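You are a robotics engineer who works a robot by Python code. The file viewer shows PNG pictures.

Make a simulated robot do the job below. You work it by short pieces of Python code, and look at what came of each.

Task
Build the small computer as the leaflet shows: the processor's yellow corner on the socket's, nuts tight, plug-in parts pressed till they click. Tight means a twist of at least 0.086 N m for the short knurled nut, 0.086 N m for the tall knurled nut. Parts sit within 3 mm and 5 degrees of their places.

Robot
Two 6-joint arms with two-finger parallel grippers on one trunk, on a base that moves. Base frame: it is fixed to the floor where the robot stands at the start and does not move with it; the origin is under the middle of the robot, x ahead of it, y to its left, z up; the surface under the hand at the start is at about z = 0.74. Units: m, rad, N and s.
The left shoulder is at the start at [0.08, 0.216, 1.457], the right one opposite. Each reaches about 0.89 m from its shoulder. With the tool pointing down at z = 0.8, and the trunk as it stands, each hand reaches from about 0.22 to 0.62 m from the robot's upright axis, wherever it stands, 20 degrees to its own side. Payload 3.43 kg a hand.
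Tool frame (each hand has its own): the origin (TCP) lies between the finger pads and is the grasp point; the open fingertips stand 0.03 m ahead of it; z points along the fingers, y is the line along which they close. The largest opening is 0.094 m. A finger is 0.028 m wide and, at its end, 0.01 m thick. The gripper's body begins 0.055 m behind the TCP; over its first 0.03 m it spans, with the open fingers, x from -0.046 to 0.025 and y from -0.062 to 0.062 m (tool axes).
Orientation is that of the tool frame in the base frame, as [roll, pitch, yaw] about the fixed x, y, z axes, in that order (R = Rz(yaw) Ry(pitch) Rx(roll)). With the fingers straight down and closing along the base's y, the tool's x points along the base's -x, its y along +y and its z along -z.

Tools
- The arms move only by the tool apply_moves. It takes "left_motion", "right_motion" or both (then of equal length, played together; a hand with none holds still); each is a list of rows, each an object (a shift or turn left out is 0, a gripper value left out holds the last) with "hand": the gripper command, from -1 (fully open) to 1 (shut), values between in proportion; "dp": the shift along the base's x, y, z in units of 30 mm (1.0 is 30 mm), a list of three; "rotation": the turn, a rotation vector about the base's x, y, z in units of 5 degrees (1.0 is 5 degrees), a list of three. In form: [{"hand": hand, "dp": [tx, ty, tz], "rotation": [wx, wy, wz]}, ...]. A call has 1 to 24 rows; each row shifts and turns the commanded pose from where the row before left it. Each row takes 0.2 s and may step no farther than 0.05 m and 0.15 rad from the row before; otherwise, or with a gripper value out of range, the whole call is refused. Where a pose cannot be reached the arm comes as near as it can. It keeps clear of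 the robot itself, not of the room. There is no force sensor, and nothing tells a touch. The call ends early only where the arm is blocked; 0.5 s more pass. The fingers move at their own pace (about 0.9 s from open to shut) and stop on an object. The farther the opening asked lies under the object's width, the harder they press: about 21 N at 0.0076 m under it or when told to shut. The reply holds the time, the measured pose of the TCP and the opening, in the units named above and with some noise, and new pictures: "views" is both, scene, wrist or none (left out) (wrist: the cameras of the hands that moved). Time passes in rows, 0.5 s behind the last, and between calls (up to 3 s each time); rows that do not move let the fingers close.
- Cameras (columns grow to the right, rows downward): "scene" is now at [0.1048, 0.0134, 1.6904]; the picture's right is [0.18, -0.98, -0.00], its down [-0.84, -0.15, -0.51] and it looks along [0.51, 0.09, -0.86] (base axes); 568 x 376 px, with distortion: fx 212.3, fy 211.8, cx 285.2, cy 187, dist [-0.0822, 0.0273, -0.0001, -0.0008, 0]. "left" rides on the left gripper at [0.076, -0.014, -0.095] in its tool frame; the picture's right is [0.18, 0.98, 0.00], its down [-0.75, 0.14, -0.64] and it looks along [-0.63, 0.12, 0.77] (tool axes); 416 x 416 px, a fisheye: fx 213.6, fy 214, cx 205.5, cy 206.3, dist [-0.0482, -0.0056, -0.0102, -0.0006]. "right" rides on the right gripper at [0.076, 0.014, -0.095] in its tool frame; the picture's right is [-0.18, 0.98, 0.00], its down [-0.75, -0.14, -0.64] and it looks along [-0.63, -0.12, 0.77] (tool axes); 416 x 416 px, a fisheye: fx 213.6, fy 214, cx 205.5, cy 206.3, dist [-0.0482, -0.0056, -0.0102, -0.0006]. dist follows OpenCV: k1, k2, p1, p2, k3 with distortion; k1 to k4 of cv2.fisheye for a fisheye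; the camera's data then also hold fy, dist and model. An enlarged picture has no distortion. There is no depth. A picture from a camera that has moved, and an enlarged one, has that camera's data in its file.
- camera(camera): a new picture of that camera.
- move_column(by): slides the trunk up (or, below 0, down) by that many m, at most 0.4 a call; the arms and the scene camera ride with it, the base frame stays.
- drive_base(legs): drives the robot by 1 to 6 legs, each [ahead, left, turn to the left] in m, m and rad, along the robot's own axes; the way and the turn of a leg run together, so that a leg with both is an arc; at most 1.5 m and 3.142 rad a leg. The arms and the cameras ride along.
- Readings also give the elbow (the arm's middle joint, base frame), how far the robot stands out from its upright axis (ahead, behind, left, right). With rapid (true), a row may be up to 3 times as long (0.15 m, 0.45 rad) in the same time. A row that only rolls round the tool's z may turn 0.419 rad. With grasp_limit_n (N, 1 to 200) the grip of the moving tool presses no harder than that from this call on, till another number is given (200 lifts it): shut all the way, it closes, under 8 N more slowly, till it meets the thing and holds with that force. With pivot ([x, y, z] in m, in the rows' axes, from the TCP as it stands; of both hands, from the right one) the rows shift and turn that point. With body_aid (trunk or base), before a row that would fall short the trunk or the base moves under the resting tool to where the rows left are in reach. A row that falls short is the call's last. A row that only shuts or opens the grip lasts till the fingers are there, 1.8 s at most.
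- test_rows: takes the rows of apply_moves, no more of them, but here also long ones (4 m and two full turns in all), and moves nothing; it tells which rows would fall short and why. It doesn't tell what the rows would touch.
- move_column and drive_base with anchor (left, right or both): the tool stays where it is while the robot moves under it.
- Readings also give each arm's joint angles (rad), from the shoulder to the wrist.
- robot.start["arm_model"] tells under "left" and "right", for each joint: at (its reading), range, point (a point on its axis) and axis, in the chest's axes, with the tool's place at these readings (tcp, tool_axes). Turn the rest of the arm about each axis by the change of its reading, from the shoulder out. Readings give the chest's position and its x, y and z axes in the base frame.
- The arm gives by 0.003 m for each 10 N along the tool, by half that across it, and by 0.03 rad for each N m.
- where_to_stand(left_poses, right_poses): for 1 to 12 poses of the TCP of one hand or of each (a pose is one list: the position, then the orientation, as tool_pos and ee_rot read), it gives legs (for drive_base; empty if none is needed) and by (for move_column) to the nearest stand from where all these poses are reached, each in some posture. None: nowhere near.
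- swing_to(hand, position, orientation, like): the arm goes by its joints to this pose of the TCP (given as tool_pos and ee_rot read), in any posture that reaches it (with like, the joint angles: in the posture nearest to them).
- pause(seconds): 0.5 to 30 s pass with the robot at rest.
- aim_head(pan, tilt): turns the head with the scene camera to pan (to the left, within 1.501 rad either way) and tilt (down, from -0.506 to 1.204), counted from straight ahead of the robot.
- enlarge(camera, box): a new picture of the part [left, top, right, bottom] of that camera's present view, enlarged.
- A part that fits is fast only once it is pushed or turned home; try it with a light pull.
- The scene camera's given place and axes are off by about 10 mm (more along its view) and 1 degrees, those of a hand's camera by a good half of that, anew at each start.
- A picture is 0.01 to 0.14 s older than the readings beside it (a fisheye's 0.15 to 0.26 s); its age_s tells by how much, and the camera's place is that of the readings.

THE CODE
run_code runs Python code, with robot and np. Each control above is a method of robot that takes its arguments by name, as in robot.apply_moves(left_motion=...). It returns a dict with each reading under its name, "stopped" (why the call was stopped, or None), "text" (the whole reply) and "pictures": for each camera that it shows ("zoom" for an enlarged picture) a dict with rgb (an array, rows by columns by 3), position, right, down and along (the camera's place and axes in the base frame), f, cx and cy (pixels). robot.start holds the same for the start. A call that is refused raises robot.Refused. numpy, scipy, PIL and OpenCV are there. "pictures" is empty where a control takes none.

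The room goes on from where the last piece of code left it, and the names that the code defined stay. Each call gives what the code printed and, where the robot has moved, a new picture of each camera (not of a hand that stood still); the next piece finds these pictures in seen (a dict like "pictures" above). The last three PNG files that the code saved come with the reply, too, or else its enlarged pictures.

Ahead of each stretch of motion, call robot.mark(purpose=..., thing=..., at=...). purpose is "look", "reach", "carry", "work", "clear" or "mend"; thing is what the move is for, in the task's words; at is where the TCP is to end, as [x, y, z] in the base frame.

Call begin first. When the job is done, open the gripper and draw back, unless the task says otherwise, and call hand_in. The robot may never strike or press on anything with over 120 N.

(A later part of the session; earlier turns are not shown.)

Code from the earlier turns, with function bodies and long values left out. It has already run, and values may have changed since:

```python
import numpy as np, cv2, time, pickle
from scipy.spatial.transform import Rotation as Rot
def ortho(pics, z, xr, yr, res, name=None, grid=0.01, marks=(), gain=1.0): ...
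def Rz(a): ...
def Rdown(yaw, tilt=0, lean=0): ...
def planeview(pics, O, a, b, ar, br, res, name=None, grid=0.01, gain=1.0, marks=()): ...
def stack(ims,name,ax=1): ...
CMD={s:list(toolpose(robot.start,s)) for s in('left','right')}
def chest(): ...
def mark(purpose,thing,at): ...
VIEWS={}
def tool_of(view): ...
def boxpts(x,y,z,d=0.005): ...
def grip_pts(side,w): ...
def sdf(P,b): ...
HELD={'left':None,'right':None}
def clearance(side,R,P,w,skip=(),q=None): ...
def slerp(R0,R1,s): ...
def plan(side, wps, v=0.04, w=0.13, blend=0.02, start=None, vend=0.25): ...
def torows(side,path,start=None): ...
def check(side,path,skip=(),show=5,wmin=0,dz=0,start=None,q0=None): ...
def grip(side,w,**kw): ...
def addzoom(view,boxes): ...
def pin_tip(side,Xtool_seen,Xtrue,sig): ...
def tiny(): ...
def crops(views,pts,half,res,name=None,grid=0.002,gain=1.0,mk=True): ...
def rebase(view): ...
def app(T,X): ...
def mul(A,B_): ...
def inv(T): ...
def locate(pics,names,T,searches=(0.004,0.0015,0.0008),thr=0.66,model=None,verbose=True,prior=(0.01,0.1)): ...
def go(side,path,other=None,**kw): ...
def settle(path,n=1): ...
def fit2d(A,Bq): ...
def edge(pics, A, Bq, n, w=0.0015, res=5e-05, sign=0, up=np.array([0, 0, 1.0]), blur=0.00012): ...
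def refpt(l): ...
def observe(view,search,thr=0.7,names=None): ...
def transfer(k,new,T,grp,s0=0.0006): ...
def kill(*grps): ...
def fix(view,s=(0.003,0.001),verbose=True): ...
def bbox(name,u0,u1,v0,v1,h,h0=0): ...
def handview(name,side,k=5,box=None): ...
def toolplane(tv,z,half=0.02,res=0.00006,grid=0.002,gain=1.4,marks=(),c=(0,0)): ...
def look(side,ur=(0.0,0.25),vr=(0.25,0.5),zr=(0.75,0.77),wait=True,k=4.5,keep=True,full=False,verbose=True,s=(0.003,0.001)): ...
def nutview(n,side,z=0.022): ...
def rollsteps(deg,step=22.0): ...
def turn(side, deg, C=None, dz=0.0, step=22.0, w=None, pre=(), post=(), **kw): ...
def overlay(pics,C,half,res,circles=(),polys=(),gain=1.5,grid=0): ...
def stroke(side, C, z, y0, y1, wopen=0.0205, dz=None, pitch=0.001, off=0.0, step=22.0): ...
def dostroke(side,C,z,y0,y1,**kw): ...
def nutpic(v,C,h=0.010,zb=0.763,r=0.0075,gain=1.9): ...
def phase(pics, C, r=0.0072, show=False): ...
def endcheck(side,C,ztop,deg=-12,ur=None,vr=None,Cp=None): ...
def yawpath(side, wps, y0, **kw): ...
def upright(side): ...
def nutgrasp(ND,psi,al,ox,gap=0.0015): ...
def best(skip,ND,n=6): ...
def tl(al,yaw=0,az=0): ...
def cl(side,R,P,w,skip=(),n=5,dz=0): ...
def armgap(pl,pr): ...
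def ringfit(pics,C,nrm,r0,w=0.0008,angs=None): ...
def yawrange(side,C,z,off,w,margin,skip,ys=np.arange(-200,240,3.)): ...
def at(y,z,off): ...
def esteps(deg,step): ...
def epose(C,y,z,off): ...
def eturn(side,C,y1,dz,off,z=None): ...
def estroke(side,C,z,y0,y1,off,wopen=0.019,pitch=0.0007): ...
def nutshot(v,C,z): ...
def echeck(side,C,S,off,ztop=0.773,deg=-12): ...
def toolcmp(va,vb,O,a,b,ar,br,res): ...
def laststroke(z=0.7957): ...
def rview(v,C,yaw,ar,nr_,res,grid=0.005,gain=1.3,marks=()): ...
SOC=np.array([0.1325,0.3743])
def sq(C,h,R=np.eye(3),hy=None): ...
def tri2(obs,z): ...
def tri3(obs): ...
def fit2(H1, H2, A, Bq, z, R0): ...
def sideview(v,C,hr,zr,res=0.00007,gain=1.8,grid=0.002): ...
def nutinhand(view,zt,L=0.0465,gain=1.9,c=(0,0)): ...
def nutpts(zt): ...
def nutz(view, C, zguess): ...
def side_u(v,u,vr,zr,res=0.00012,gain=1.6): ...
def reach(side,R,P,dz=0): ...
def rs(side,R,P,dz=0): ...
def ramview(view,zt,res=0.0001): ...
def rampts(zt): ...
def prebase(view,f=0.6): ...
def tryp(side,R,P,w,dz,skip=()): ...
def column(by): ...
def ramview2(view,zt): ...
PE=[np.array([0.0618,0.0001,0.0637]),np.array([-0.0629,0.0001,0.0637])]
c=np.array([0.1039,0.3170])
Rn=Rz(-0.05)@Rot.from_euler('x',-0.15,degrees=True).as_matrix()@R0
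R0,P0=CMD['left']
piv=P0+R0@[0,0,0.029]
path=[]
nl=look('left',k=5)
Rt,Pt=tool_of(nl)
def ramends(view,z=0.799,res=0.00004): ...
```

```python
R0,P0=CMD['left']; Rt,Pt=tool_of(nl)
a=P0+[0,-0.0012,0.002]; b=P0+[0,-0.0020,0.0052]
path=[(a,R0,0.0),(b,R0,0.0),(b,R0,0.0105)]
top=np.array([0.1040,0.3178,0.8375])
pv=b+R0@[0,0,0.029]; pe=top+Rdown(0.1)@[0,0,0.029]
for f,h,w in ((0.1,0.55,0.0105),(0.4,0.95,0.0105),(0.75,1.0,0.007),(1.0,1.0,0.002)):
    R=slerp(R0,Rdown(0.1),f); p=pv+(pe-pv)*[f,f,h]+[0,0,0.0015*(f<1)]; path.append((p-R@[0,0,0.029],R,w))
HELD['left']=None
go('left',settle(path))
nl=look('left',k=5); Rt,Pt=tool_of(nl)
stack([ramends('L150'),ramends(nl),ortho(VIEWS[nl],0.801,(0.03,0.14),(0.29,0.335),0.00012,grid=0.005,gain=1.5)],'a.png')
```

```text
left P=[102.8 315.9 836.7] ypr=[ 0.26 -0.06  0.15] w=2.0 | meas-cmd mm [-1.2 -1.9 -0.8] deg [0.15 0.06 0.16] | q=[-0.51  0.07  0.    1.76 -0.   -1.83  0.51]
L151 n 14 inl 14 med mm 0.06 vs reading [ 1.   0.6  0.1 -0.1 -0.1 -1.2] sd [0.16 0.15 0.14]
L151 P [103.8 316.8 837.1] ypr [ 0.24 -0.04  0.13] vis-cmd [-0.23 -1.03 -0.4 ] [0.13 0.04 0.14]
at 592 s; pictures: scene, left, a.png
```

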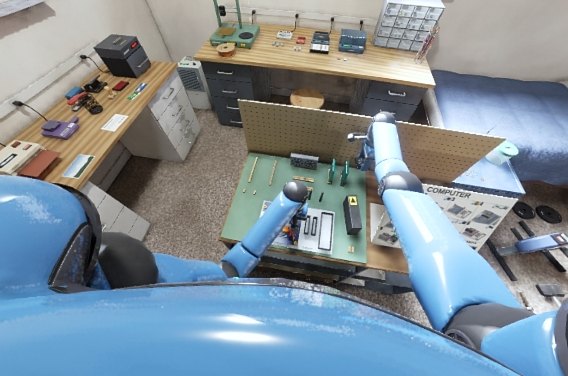

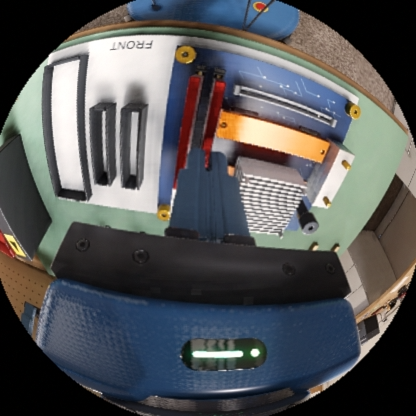

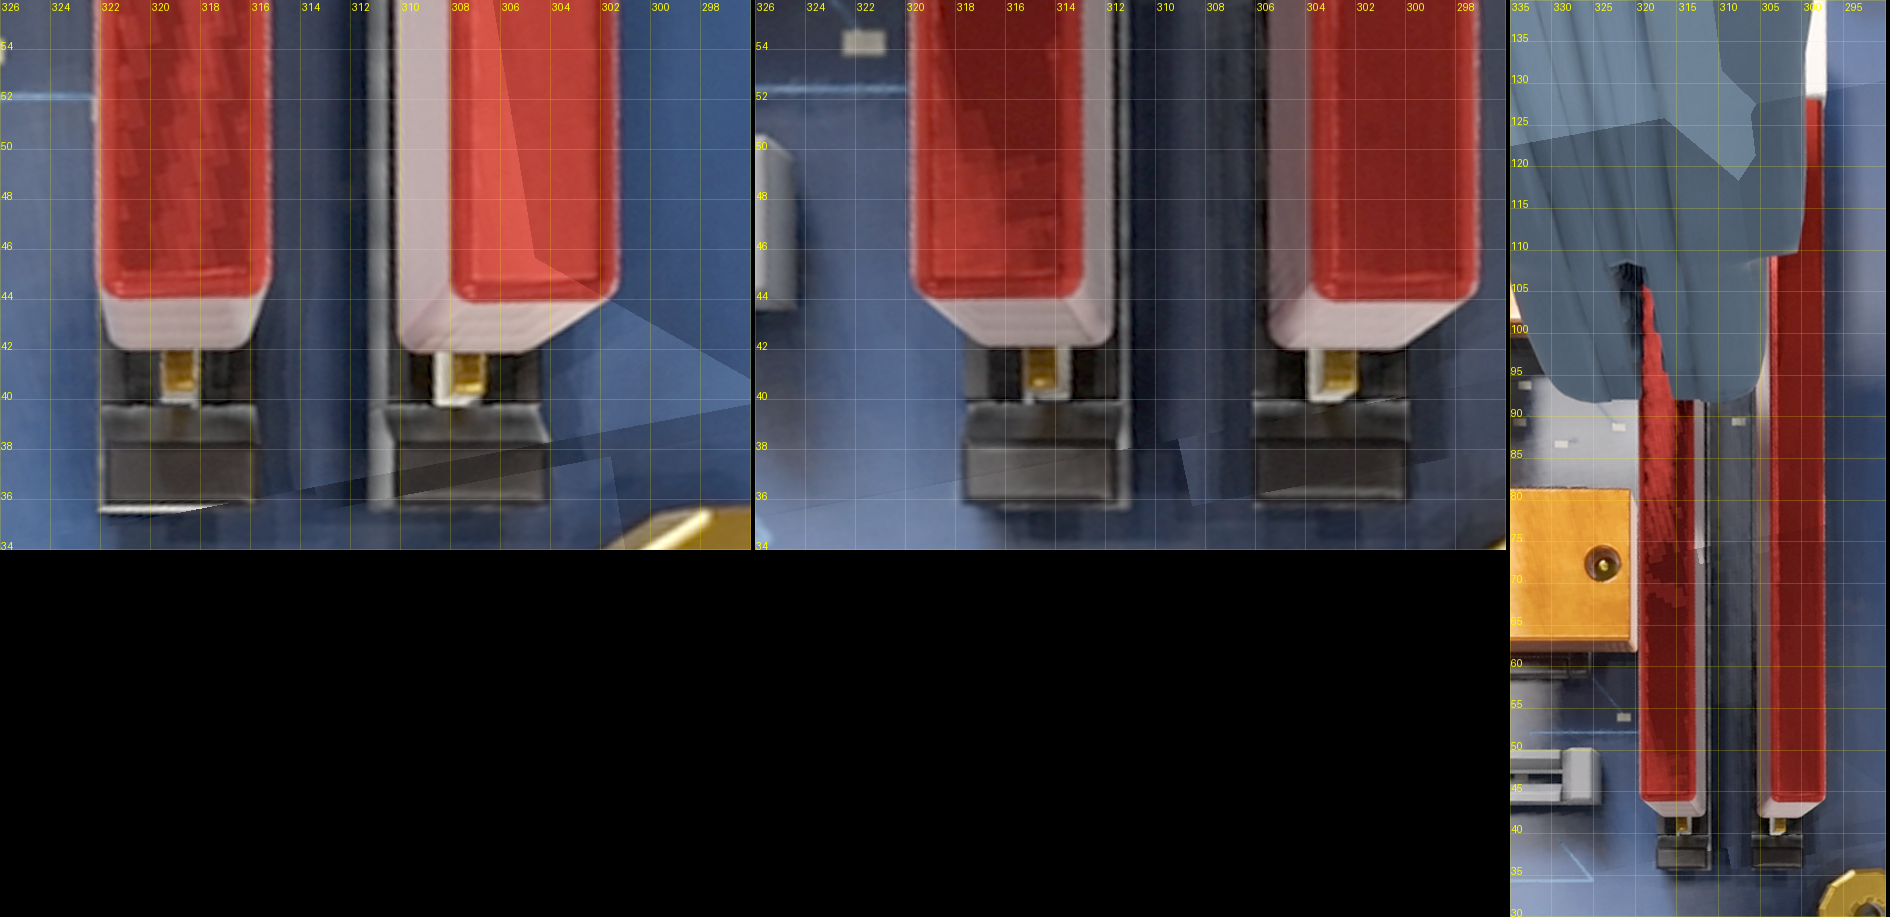

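```python
R0,P0=CMD['left']
mark('work','second memory stick',[0.104,0.317,0.8295])
go('left',settle(plan('left',[dict(P=[0.1041,0.3180,0.8300],v=0.003,b=0.001),dict(P=[0.1041,0.3183,0.8208],v=0.003)])))
nl=look('left',k=5); Rt,Pt=tool_of(nl)
def ramh(view): return planeview(VIEWS[view],[0.0440,0,0],[0,0,1],[0,1,0],(0.806,0.755),(0.326,0.296),0.00006,grid=0.002,gain=1.6)
stack([ramends('L151'),ramends(nl),ramh('L151'),ramh(nl)],'a.png')
```

```text
left P=[102.2 316.9 830.3] ypr=[0.26 0.11 0.02] w=2.0 | meas-cmd mm [-1.9 -1.4  9.5] deg [ 0.02 -0.11  0.16] | q=[-0.5   0.07  0.    1.74  0.   -1.8   0.51]
L152 n 15 inl 15 med mm 0.07 vs reading [ 1.5  0.1  0.2 -0.  -0.6 -1.5] sd [0.15 0.15 0.13]
L152 P [103.5 317.3 830.6] ypr [ 0.24  0.15 -0.02] vis-cmd [-0.63 -0.96  9.81] [-0.02 -0.15  0.14]
at 595 s; pictures: scene, left
```

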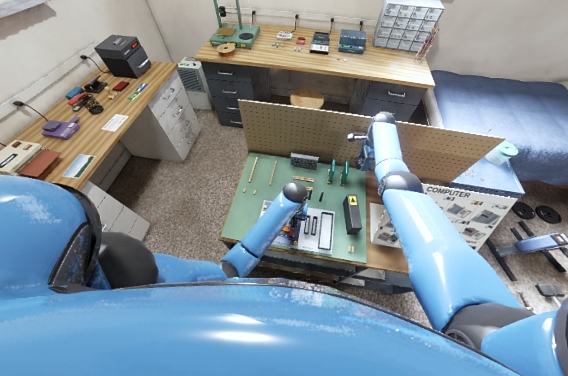

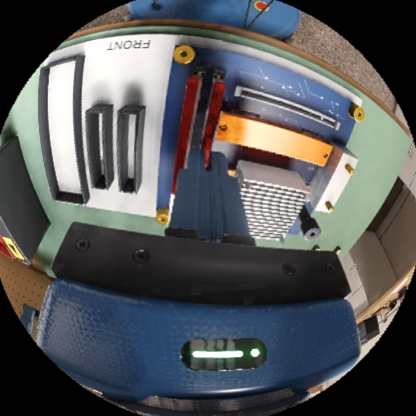

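```python
stack([ramends('L151'),ramends(nl)],'a.png')
nr=look('right',ur=(0.03,0.3),vr=(0.1,0.4),zr=(0.745,0.83),k=6,wait=False)
ns=look('scene',ur=(0.0,0.25),vr=(0.14,0.46),k=6,wait=False)
b=ortho(VIEWS[ns],0.799,(0.03,0.18),(0.28,0.34),0.0002,grid=0.01,gain=1.4)
stack([ramends(nl),b],'b.png')
```

```text
R153 n 4 inl 3 med mm 0.04 vs reading [ 0.2  0.3 -0.4  0.3  0.   0.1] sd [0.39 0.26 0.39]
R153 P [395.7  56.3 900.7] ypr [-79.68   0.01  -0.06] vis-cmd [-2.84 -1.01  0.89] [-0.02  0.06  0.27]
S154 n 8 inl 7 med mm 0.17 vs reading [ 0.3  0.3  0.1  0.5 -0.5 -0. ] sd [0.24 0.23 0.28]
at 595 s; pictures: a.png, b.png
```

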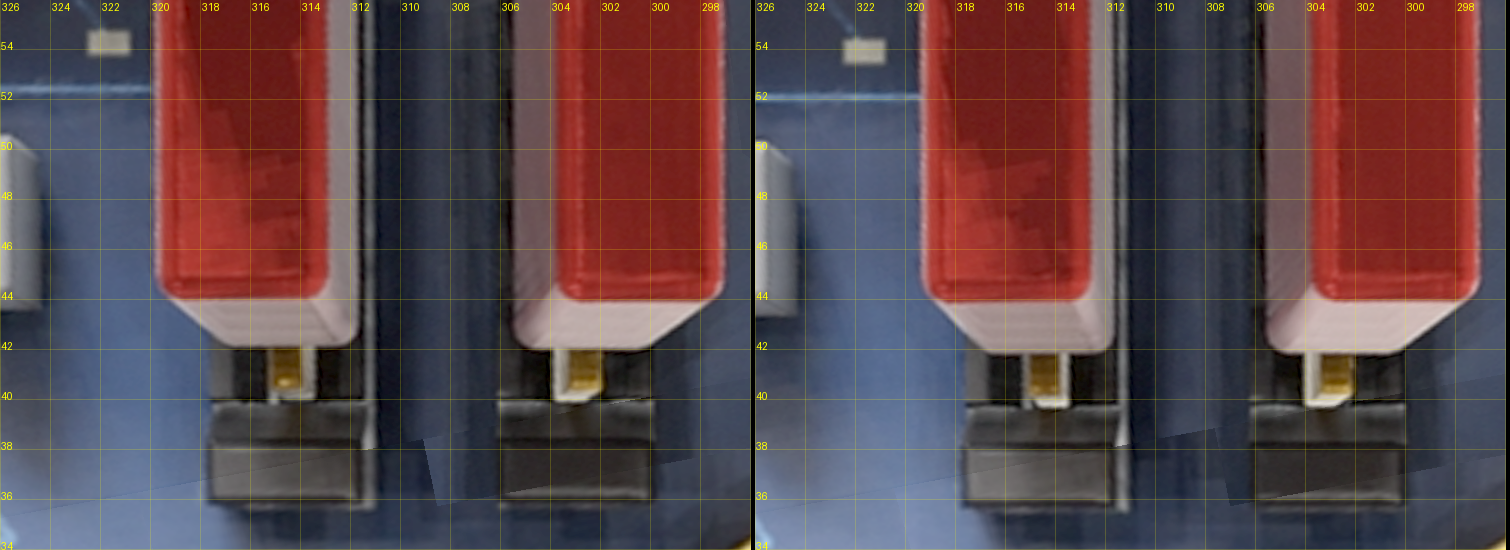

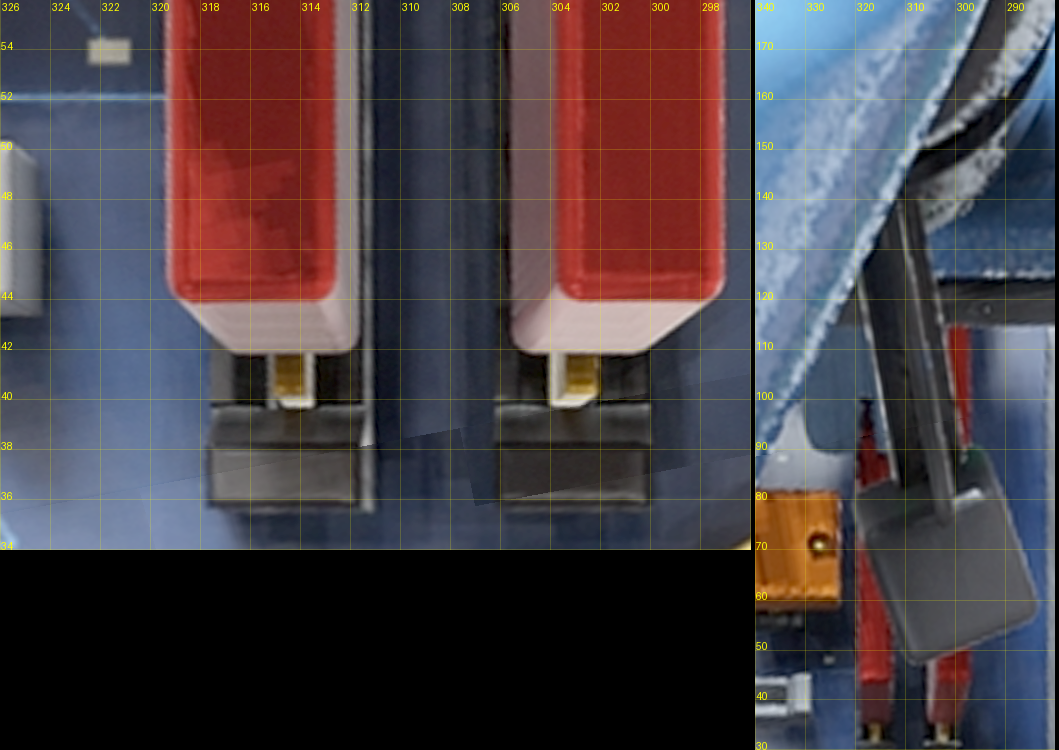

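```python
R0,P0=CMD['left']; Rt,Pt=tool_of(nl)
mark('mend','first memory stick',[0.103,0.310,0.823])
off=np.array([0.0003,0.0008,0])
path=[(Pt+off+[0,0,-0.003],R0,0.002),(Pt+off+[0,0,0.004],R0,0.006),(Pt+off+[0,-0.003,0.0075],R0,0.020),(np.array([0.1035,0.3090,0.8375])+off,R0,0.030),(np.array([0.1035,0.3085,0.8335])+off,R0,0.030),(np.array([0.1035,0.3085,0.8290])+off,R0,0.030)]
go('left',settle(path[:4])+[path[4]])
nl=look('left',k=5); Rt,Pt=tool_of(nl)
stack([ramends(nl),ortho(VIEWS[nl],0.799,(0.10,0.175),(0.29,0.33),0.0001,grid=0.005,gain=1.5)],'a.png')
```

```text
left P=[102.6 308.7 834. ] ypr=[ 0.37 -0.4   0.38] w=30.1 | meas-cmd mm [-1.2 -0.6  0.5] deg [0.38 0.4  0.27] | q=[-0.52  0.08  0.    1.73  0.   -1.82  0.53]
L155 n 14 inl 14 med mm 0.05 vs reading [ 1.7  0.  -0.5 -0.3 -0.1 -1.3] sd [0.16 0.15 0.14]
L155 P [104.  308.7 833.4] ypr [ 0.23 -0.26  0.2 ] vis-cmd [ 0.17 -0.58 -0.07] [0.2  0.26 0.13]
at 597 s; pictures: scene, left, a.png
```

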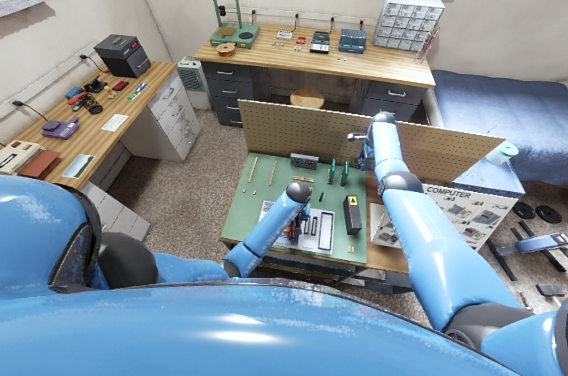

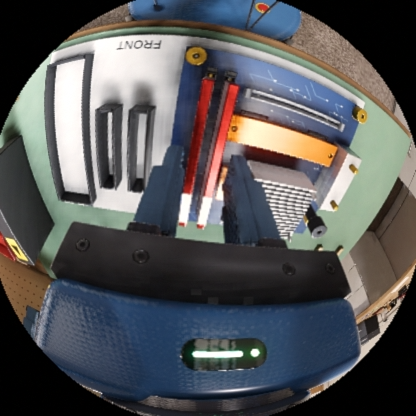

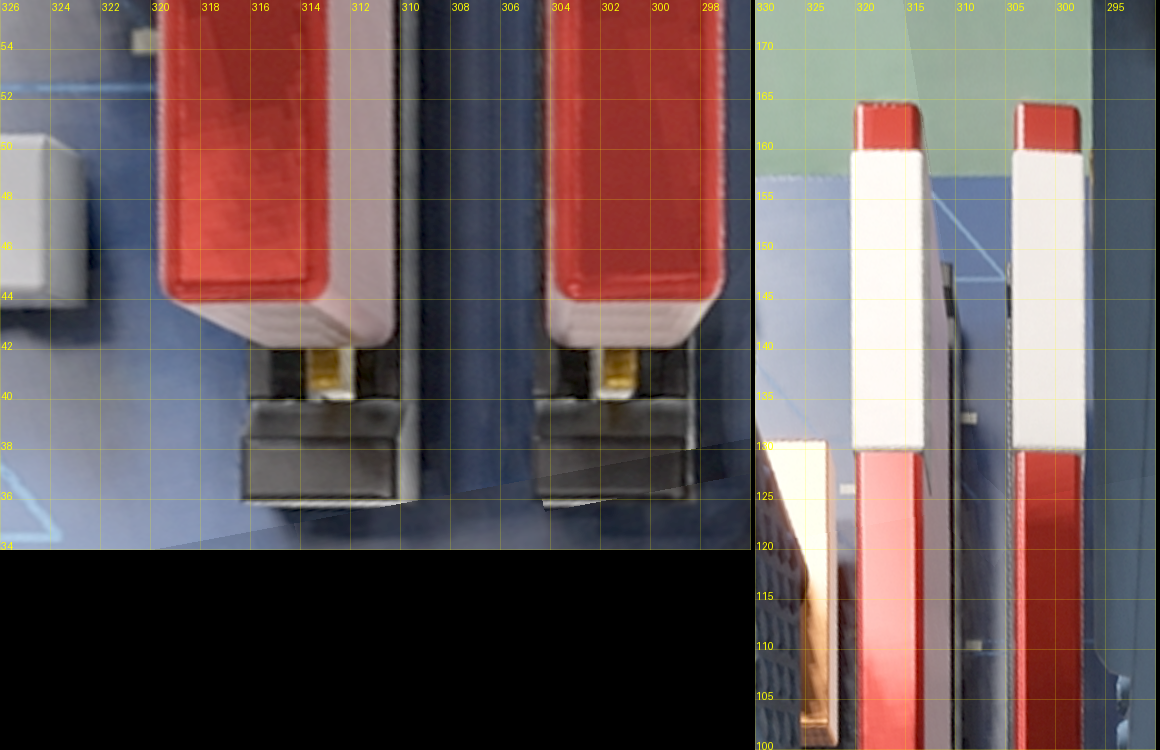

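```python
R0,P0=CMD['left']
path=[(P0+[0,0.0003,-0.004],R0,0.030),(P0+[0,0.0007,-0.008],R0,0.0295),(P0+[0,0.0012,-0.0085],R0,0.026),(P0+[0,0.0014,-0.0085],R0,0.0211)]
go('left',settle(path))
nl=look('left',k=5); Rt,Pt=tool_of(nl)
stack([ramends(nl),ortho(VIEWS[nl],0.799,(0.10,0.175),(0.29,0.33),0.0001,grid=0.005,gain=1.5)],'a.png')
```

```text
left P=[103.5 309.7 823.7] ypr=[ 0.2  -0.63  0.26] w=21.3 | meas-cmd mm [-0.3 -1.  -1.3] deg [0.26 0.63 0.1 ] | q=[-0.52  0.08  0.    1.7   0.   -1.8   0.52]
L156 n 15 inl 15 med mm 0.05 vs reading [ 1.3  0.2  0.3 -0.3 -0.3 -1.1] sd [0.15 0.14 0.13]
L156 P [104.5 309.9 824.5] ypr [ 0.21 -0.54  0.25] vis-cmd [ 0.7  -0.75 -0.52] [0.25 0.54 0.11]
at 599 s; pictures: scene, left, a.png
```

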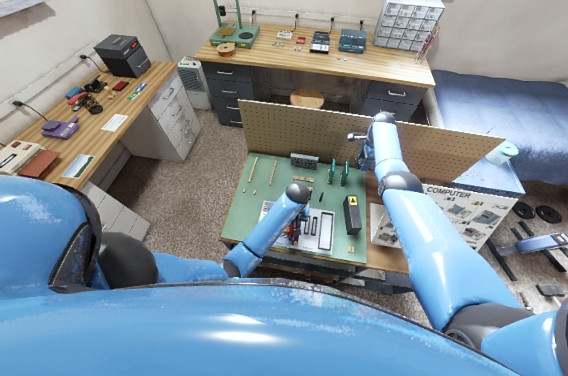

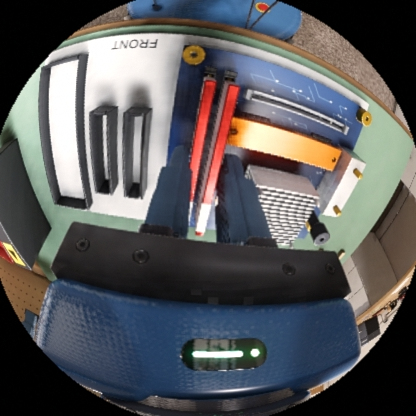

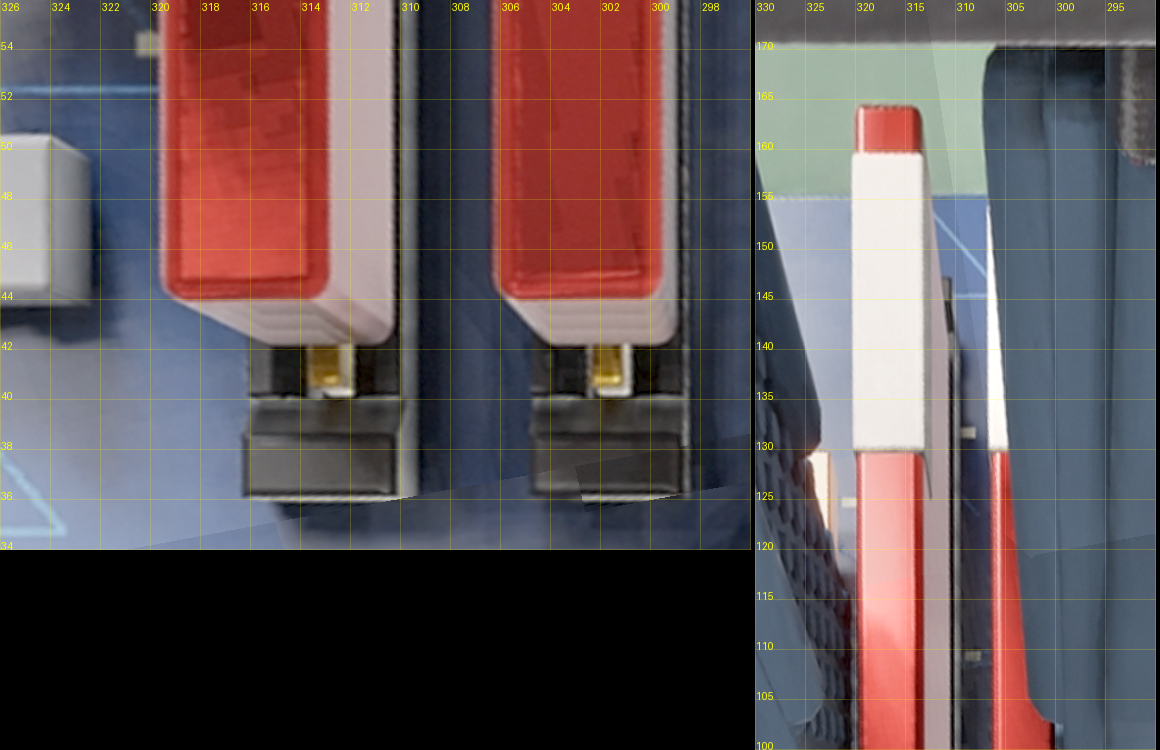

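```python
R0,P0=CMD['left']
mark('work','first memory stick',[0.104,0.301,0.8305])
v0=P0[1]
path=[(P0,R0,0.026),(P0+[0,0,0.005],R0,0.026),(P0+[0,0,0.0105],R0,0.026),(P0+[0,-0.004,0.0125],R0,0.012),(P0+[0,-0.0085,0.012],R0,0.002),(P0+[0,-0.009,0.009],R0,0.002),(P0+[0,-0.009,0.005],R0,0.002),(P0+[0,-0.009,0.001],R0,0.002),(P0+[0,-0.009,-0.002],R0,0.002),(P0+[0,-0.009,-0.0035],R0,0.002)]
go('left',settle(path))
nl=look('left',k=5); Rt,Pt=tool_of(nl)
stack([ramends(nl),ortho(VIEWS[nl],0.799,(0.10,0.175),(0.29,0.33),0.0001,grid=0.005,gain=1.5)],'a.png')
```

```text
left P=[102.9 301.  830. ] ypr=[0.15 0.06 0.15] w=2.4 | meas-cmd mm [-0.9 -0.7  8.5] deg [ 0.15 -0.06  0.05] | q=[-0.54  0.09  0.    1.7  -0.   -1.8   0.55]
L157 n 15 inl 15 med mm 0.04 vs reading [ 1.1 -0.2  0.4 -0.3  0.  -0.8] sd [0.16 0.15 0.14]
L157 P [103.5 300.6 830.8] ypr [0.19 0.03 0.29] vis-cmd [-0.3  -1.11  9.31] [ 0.29 -0.03  0.1 ]
at 603 s; pictures: scene, left, a.png
```

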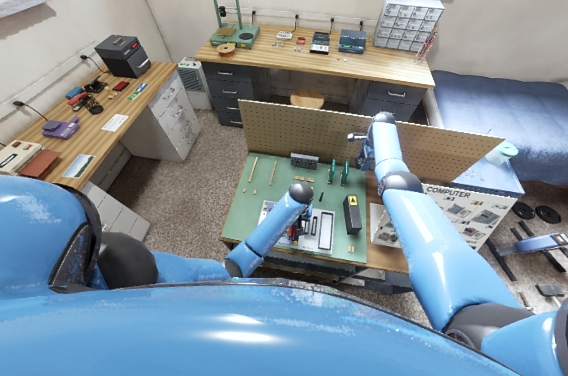

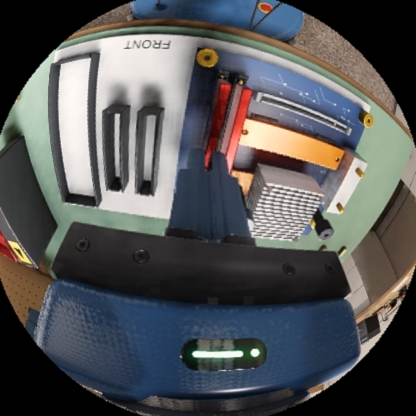

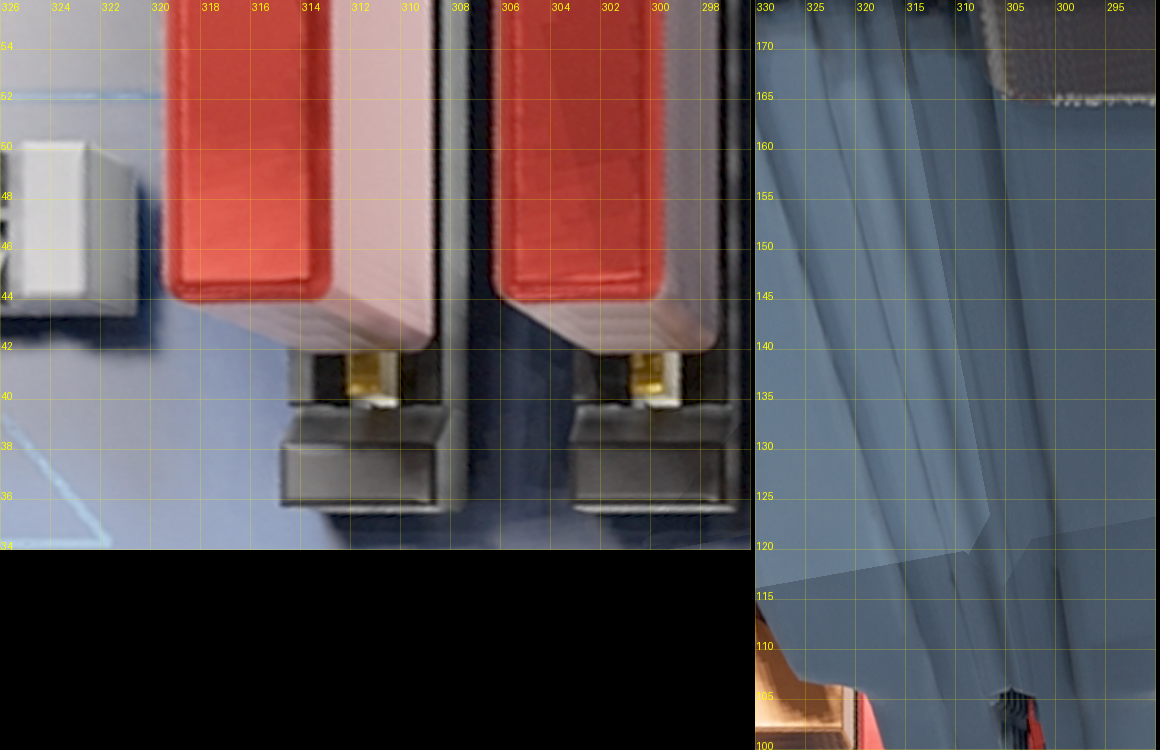

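```python
ims=[ortho(VIEWS[v],0.831,(0.385,0.45),(0.23,0.39),0.0002,gain=1.4,grid=0.005) for v in ('L145','L140','L141','L3','R2','L2')]
stack([np.concatenate(ims[i:i+2],1) for i in (0,2,4)],'a.png',0)
ims=[side_u(v,0.406,(0.23,0.39),(0.735,0.84),res=0.0002) for v in ('R131','L141','L3','R118')]
stack([np.concatenate(ims[i:i+2],1) for i in (0,2)],'b.png',0)
ims=[ortho(VIEWS[v],0.772,(0.038,0.062),(0.318,0.438),0.00008,gain=1.2,grid=0.005) for v in ('R85','R88','L157','L103','R81')]
stack(ims,'c.png',0)
```

```text
at 603 s; pictures: a.png, b.png, c.png
```

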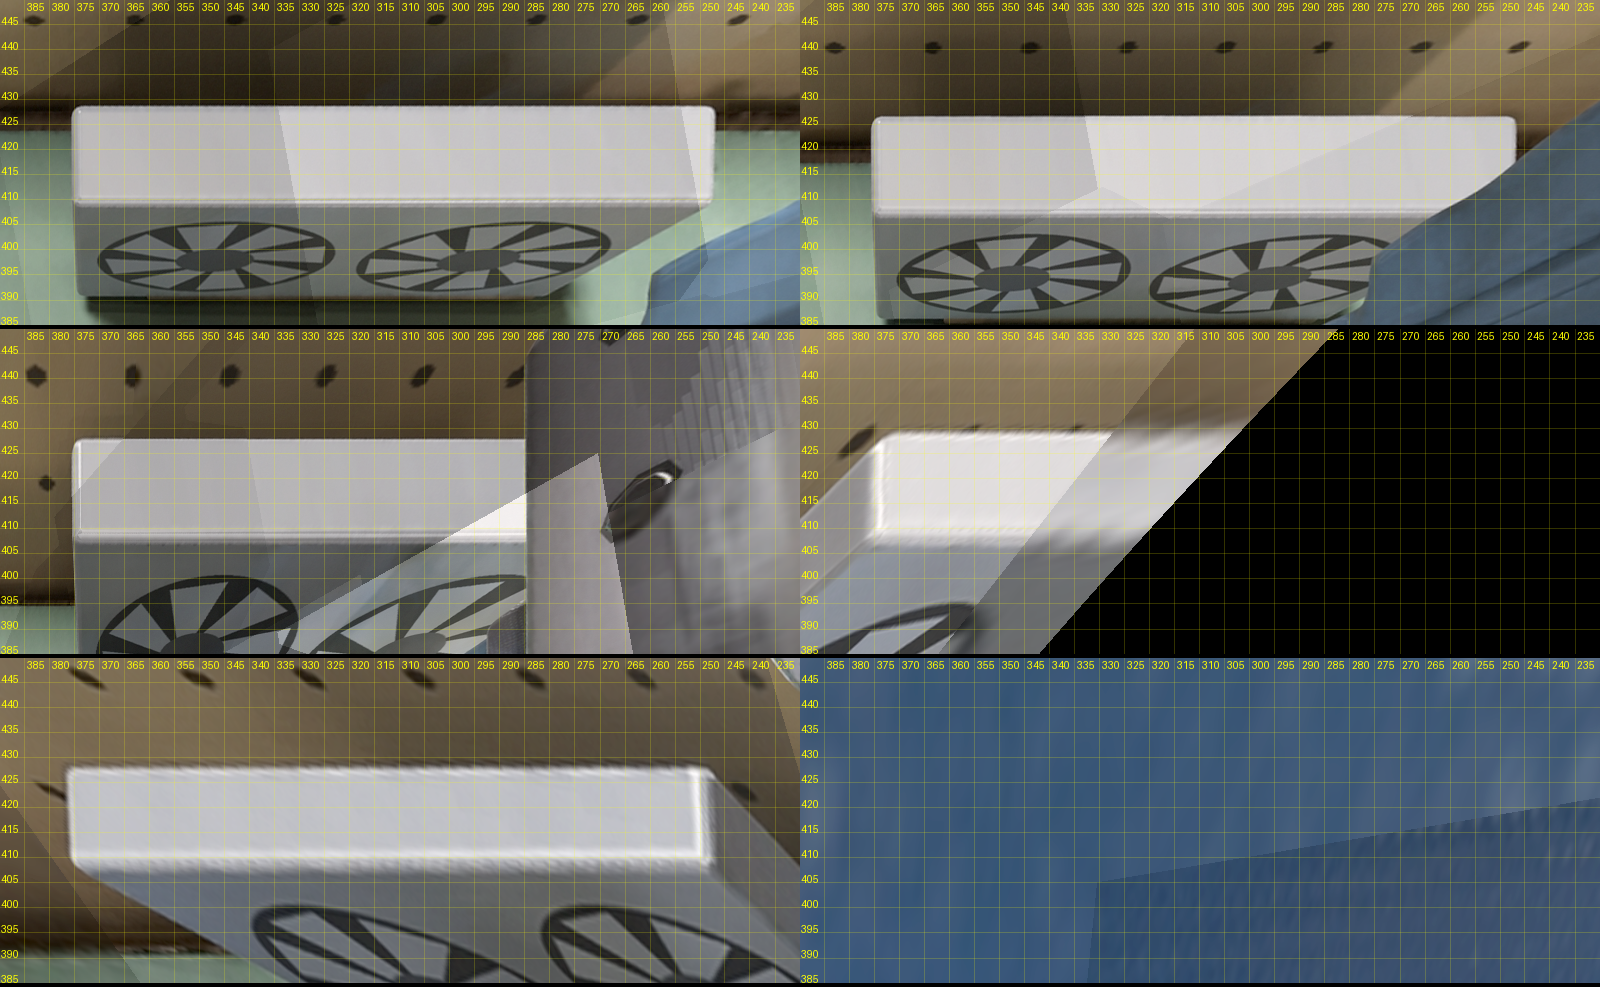

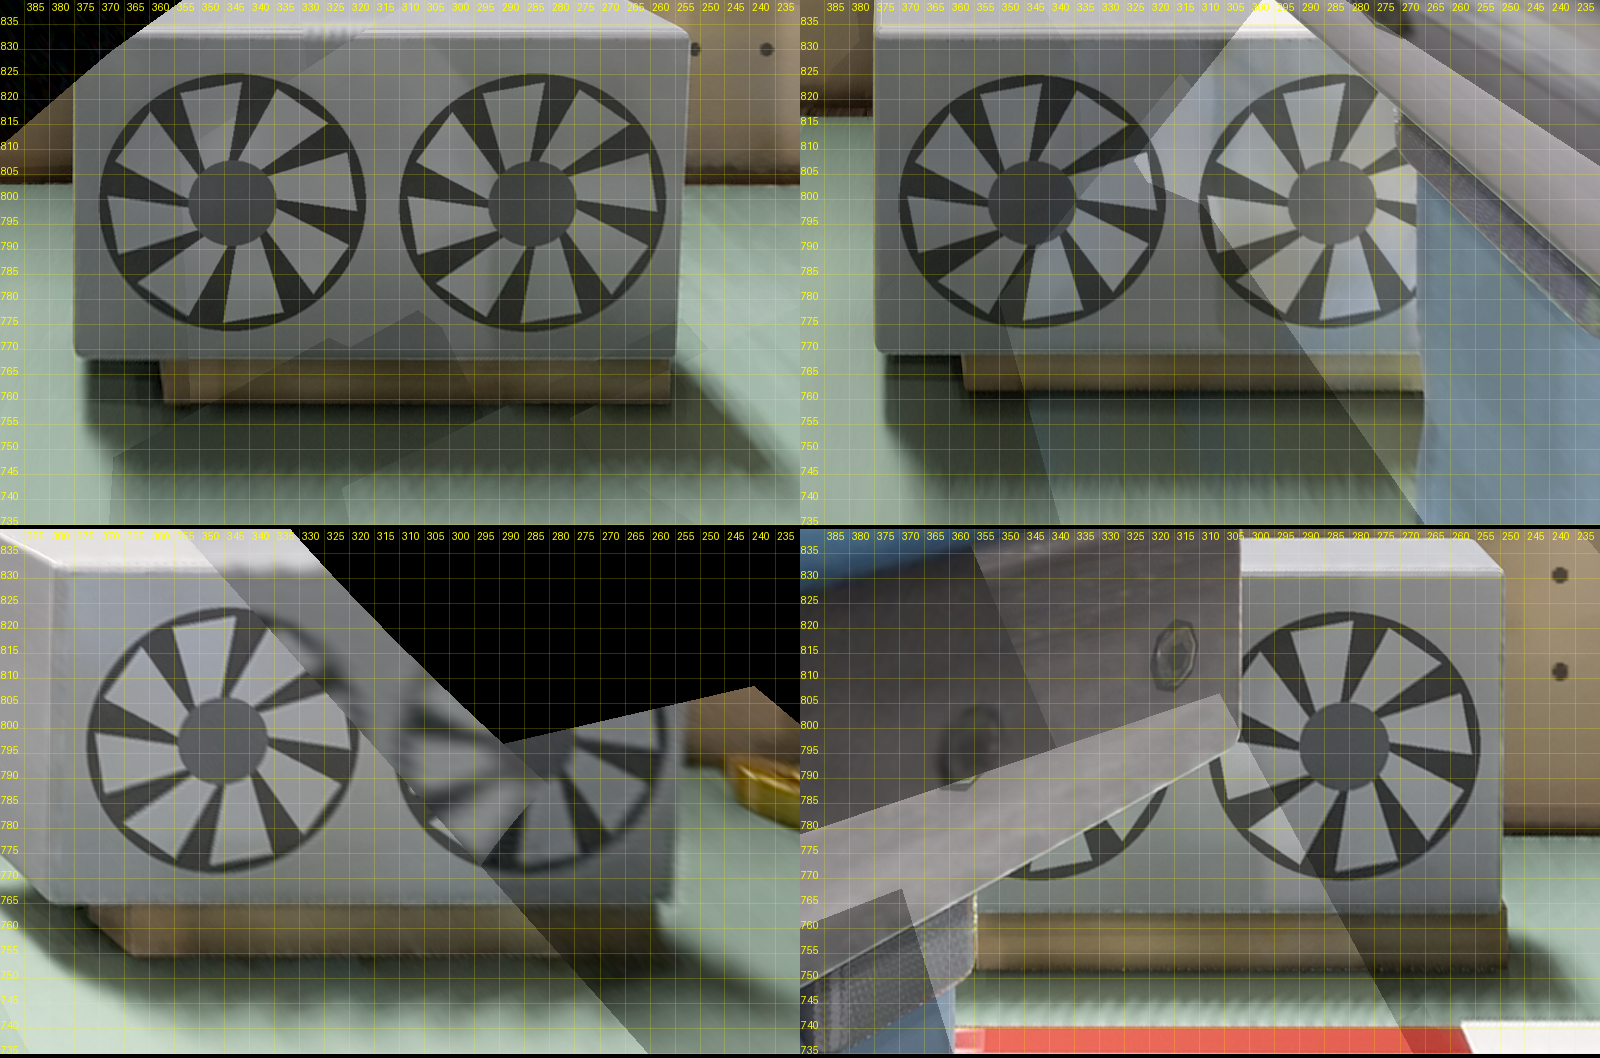

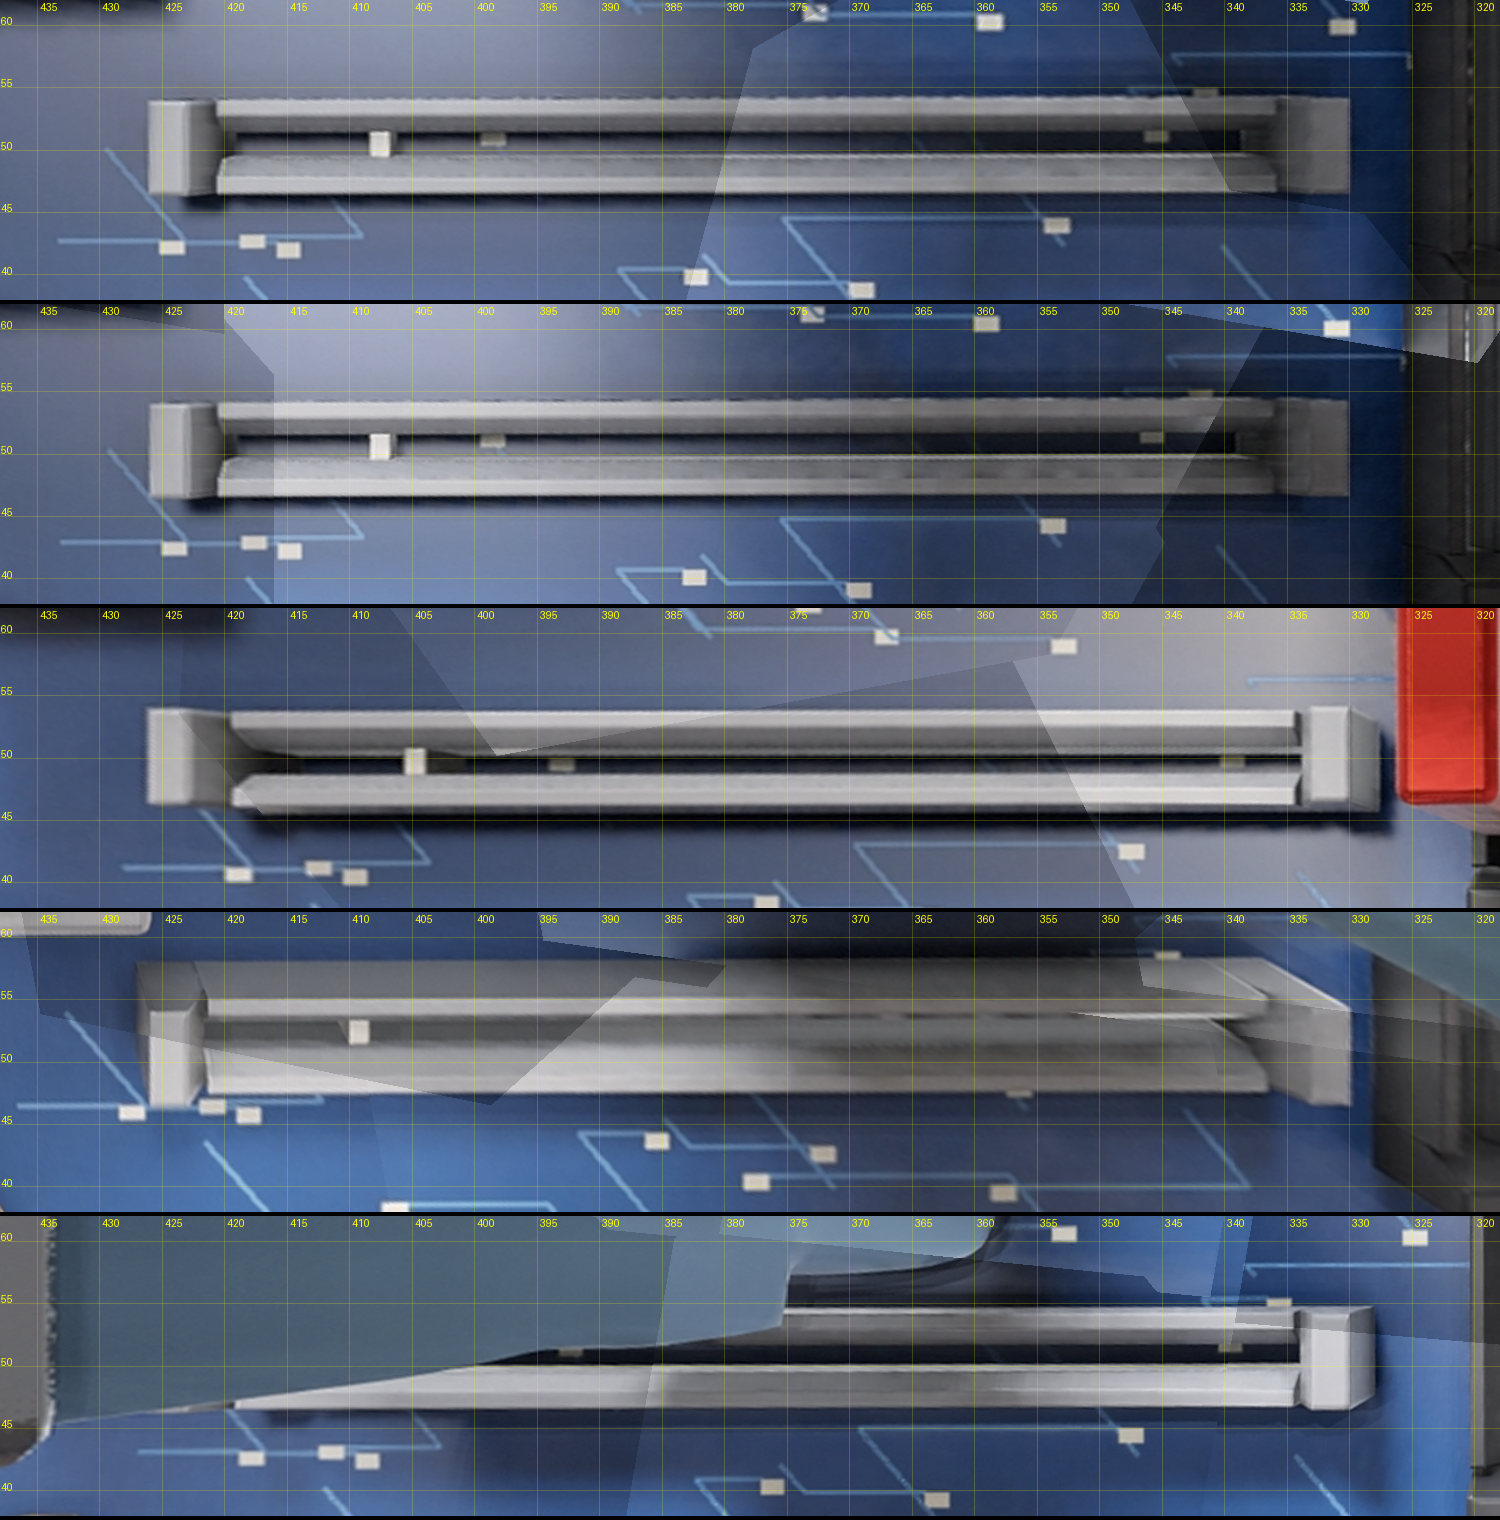

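```python
print('chest',chest()[0])
def gp(R,top,depth=0.014): return np.asarray(top)-R@[0,0,depth]
for side,yaw in (('left',-90),('right',90)):
    for t in (0,20,35):
        Rp=Rot.from_euler('y',-4,degrees=True).as_matrix()@Rdown(yaw,t); R=Rdown(yaw,t)
        pick=[(dz,rs(side,Rp,gp(Rp,[0.418,0.305,0.831]),dz)) for dz in (-0.06,-0.10,-0.14,-0.18,-0.22)]
        hov=[(dz,rs(side,R,gp(R,[0.0503,0.382,0.862]),dz),rs(side,R,gp(R,[0.1325,0.38,0.915]),dz)) for dz in (0,0.03,0.06)]
        print(side,t,pick); print('     ',hov)
for side in ('left','right'):
    for t in (25,35,45):
        R=Rdown(0,t)
        print(side,t,'drvL',[rs(side,R,gp(R,[0.3835,0.1755,0.846],0.0),dz) for dz in (-0.03,0,0.03,0.06)],'drvR',[rs(side,R,gp(R,[0.3835,0.1155,0.846],0.0),dz) for dz in (-0.03,0,0.03,0.06)])
tiny()
```

```text
chest [-0.3117  0.2842  1.3568]
left 0 [(-0.06, 'X18'), (-0.1, 'X9'), (-0.14, 'X1'), (-0.18, 'ok(0.52,-1.59)'), (-0.22, 'ok(0.62,-1.71)')]
      [(0, 'ok(2.07,-1.97)', 'X18'), (0.03, 'ok(1.99,-1.87)', 'X1'), (0.06, 'ok(1.91,-1.77)', 'ok(1.82,-1.92)')]
left 20 [(-0.06, 'X10'), (-0.1, 'ok(0.27,-1.27)'), (-0.14, 'ok(0.60,-1.49)'), (-0.18, 'ok(0.72,-1.61)'), (-0.22, 'ok(0.80,-1.70)')]
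      [(0, 'ok(2.09,-1.85)', 'ok(1.98,-2.00)'), (0.03, 'ok(2.01,-1.76)', 'ok(1.91,-1.91)'), (0.06, 'ok(1.92,-1.67)', 'ok(1.84,-1.83)')]
left 35 [(-0.06, 'X14'), (-0.1, 'X3'), (-0.14, 'ok(0.56,-1.44)'), (-0.18, 'ok(0.72,-1.56)'), (-0.22, 'ok(0.81,-1.65)')]
      [(0, 'ok(2.03,-1.80)', 'ok(1.93,-1.92)'), (0.03, 'ok(1.94,-1.72)', 'ok(1.86,-1.85)'), (0.06, 'ok(1.85,-1.65)', 'ok(1.78,-1.77)')]
right 0 [(-0.06, 'X27'), (-0.1, 'X18'), (-0.14, 'X10'), (-0.18, 'X4'), (-0.22, 'ok(0.34,-1.56)')]
      [(0, 'ok(1.71,-1.91)', 'ok(1.60,-1.99)'), (0.03, 'ok(1.63,-1.82)', 'ok(1.53,-1.91)'), (0.06, 'ok(1.55,-1.73)', 'ok(1.46,-1.82)')]
right 20 [(-0.06, 'X16'), (-0.1, 'X6'), (-0.14, 'ok(0.43,-1.39)'), (-0.18, 'ok(0.62,-1.53)'), (-0.22, 'ok(0.71,-1.64)')]
      [(0, 'ok(1.85,-1.67)', 'ok(1.75,-1.81)'), (0.03, 'ok(1.77,-1.59)', 'ok(1.68,-1.73)'), (0.06, 'ok(1.69,-1.50)', 'ok(1.61,-1.64)')]
right 35 [(-0.06, 'X18'), (-0.1, 'X6'), (-0.14, 'ok(0.46,-1.36)'), (-0.18, 'ok(0.65,-1.49)'), (-0.22, 'ok(0.76,-1.59)')]
      [(0, 'ok(1.88,-1.48)', 'ok(1.78,-1.64)'), (0.03, 'ok(1.79,-1.40)', 'ok(1.71,-1.57)'), (0.06, 'ok(1.70,-1.32)', 'ok(1.63,-1.49)')]
left 25 drvL ['X3', 'X14', 'X26', 'X40'] drvR ['X27', 'X39', 'X51', 'X65']
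left 35 drvL ['ok(0.59,-0.91)', 'X2', 'X16', 'X31'] drvR ['X16', 'X28', 'X42', 'X56']
left 45 drvL ['ok(0.71,-0.82)', 'ok(0.46,-0.68)', 'X11', 'X27'] drvR ['X9', 'X23', 'X37', 'X53']
right 25 drvL ['ok(1.13,-1.25)', 'ok(1.02,-1.15)', 'ok(0.89,-1.04)', 'ok(0.72,-0.91)'] drvR ['ok(1.18,-1.26)', 'ok(1.08,-1.16)', 'ok(0.95,-1.05)', 'ok(0.80,-0.93)']
right 35 drvL ['ok(1.24,-1.08)', 'ok(1.13,-0.99)', 'ok(1.01,-0.88)', 'ok(0.86,-0.77)'] drvR ['ok(1.28,-1.09)', 'ok(1.18,-0.99)', 'ok(1.07,-0.89)', 'ok(0.92,-0.78)']
right 45 drvL ['ok(1.29,-0.89)', 'ok(1.19,-0.80)', 'ok(1.06,-0.69)', 'ok(0.91,-0.58)'] drvR ['ok(1.34,-0.89)', 'ok(1.24,-0.79)', 'ok(1.12,-0.69)', 'ok(0.97,-0.58)']
at 603 s; pictures: t.png
```

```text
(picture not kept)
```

```python
print([np.round(j['range'],3) for j in robot.start['arm_model']['right']['joints']] if 'joints' in robot.start['arm_model']['right'] else robot.start['arm_model']['right'])
vs=['R112','R120','R133','L155','R110']
pts=[np.array([SOC[0]+a*0.0246,SOC[1]+b*0.0246,0.811]) for a,b in [(1,1),(1,-1),(-1,1),(-1,-1)]]
crops(vs,pts,0.006,0.00005,'a.png',grid=0.001)
```

```text
{'at': [0.01222, 0.59219, 0.0, 1.31493, -0.00017, -1.90695, -0.01239], 'range': [[-1.8675, 1.8675], [-1.15192, 2.16421], [0.0, 0.0], [0.03491, 2.56563], [-2.86234, 2.86234], [-2.00713, 2.00713], [-3.00197, 3.00197]], 'point': [[0.0796, -0.2156, 0.1021], [0.0796, -0.2156, 0.0002], [0.1403, -0.2164, -0.09], [0.3127, -0.2185, -0.2798], [0.4208, -0.2198, -0.2812], [0.6246, -0.2223, -0.2099], [0.6247, -0.2223, -0.2799]], 'axis': [[0.0002, 0.0, -1.0], [-0.0123, -0.9999, 0.0], [0.0, 0.0, 0.0], [-0.0123, -0.9999, 0.0], [0.9438, -0.0116, 0.3302], [-0.0123, -0.9999, 0.0001], [0.0003, -0.0001, -1.0]], 'slides': [False, False, False, False, False, False, False], 'tcp': [0.6247, -0.2223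, -0.4149], 'tool_axes': [[-1.0, -0.0002, -0.0003], [-0.0002, 1.0, -0.0001], [0.0003, -0.0001, -1.0]]}
at 603 s; pictures: a.png
```

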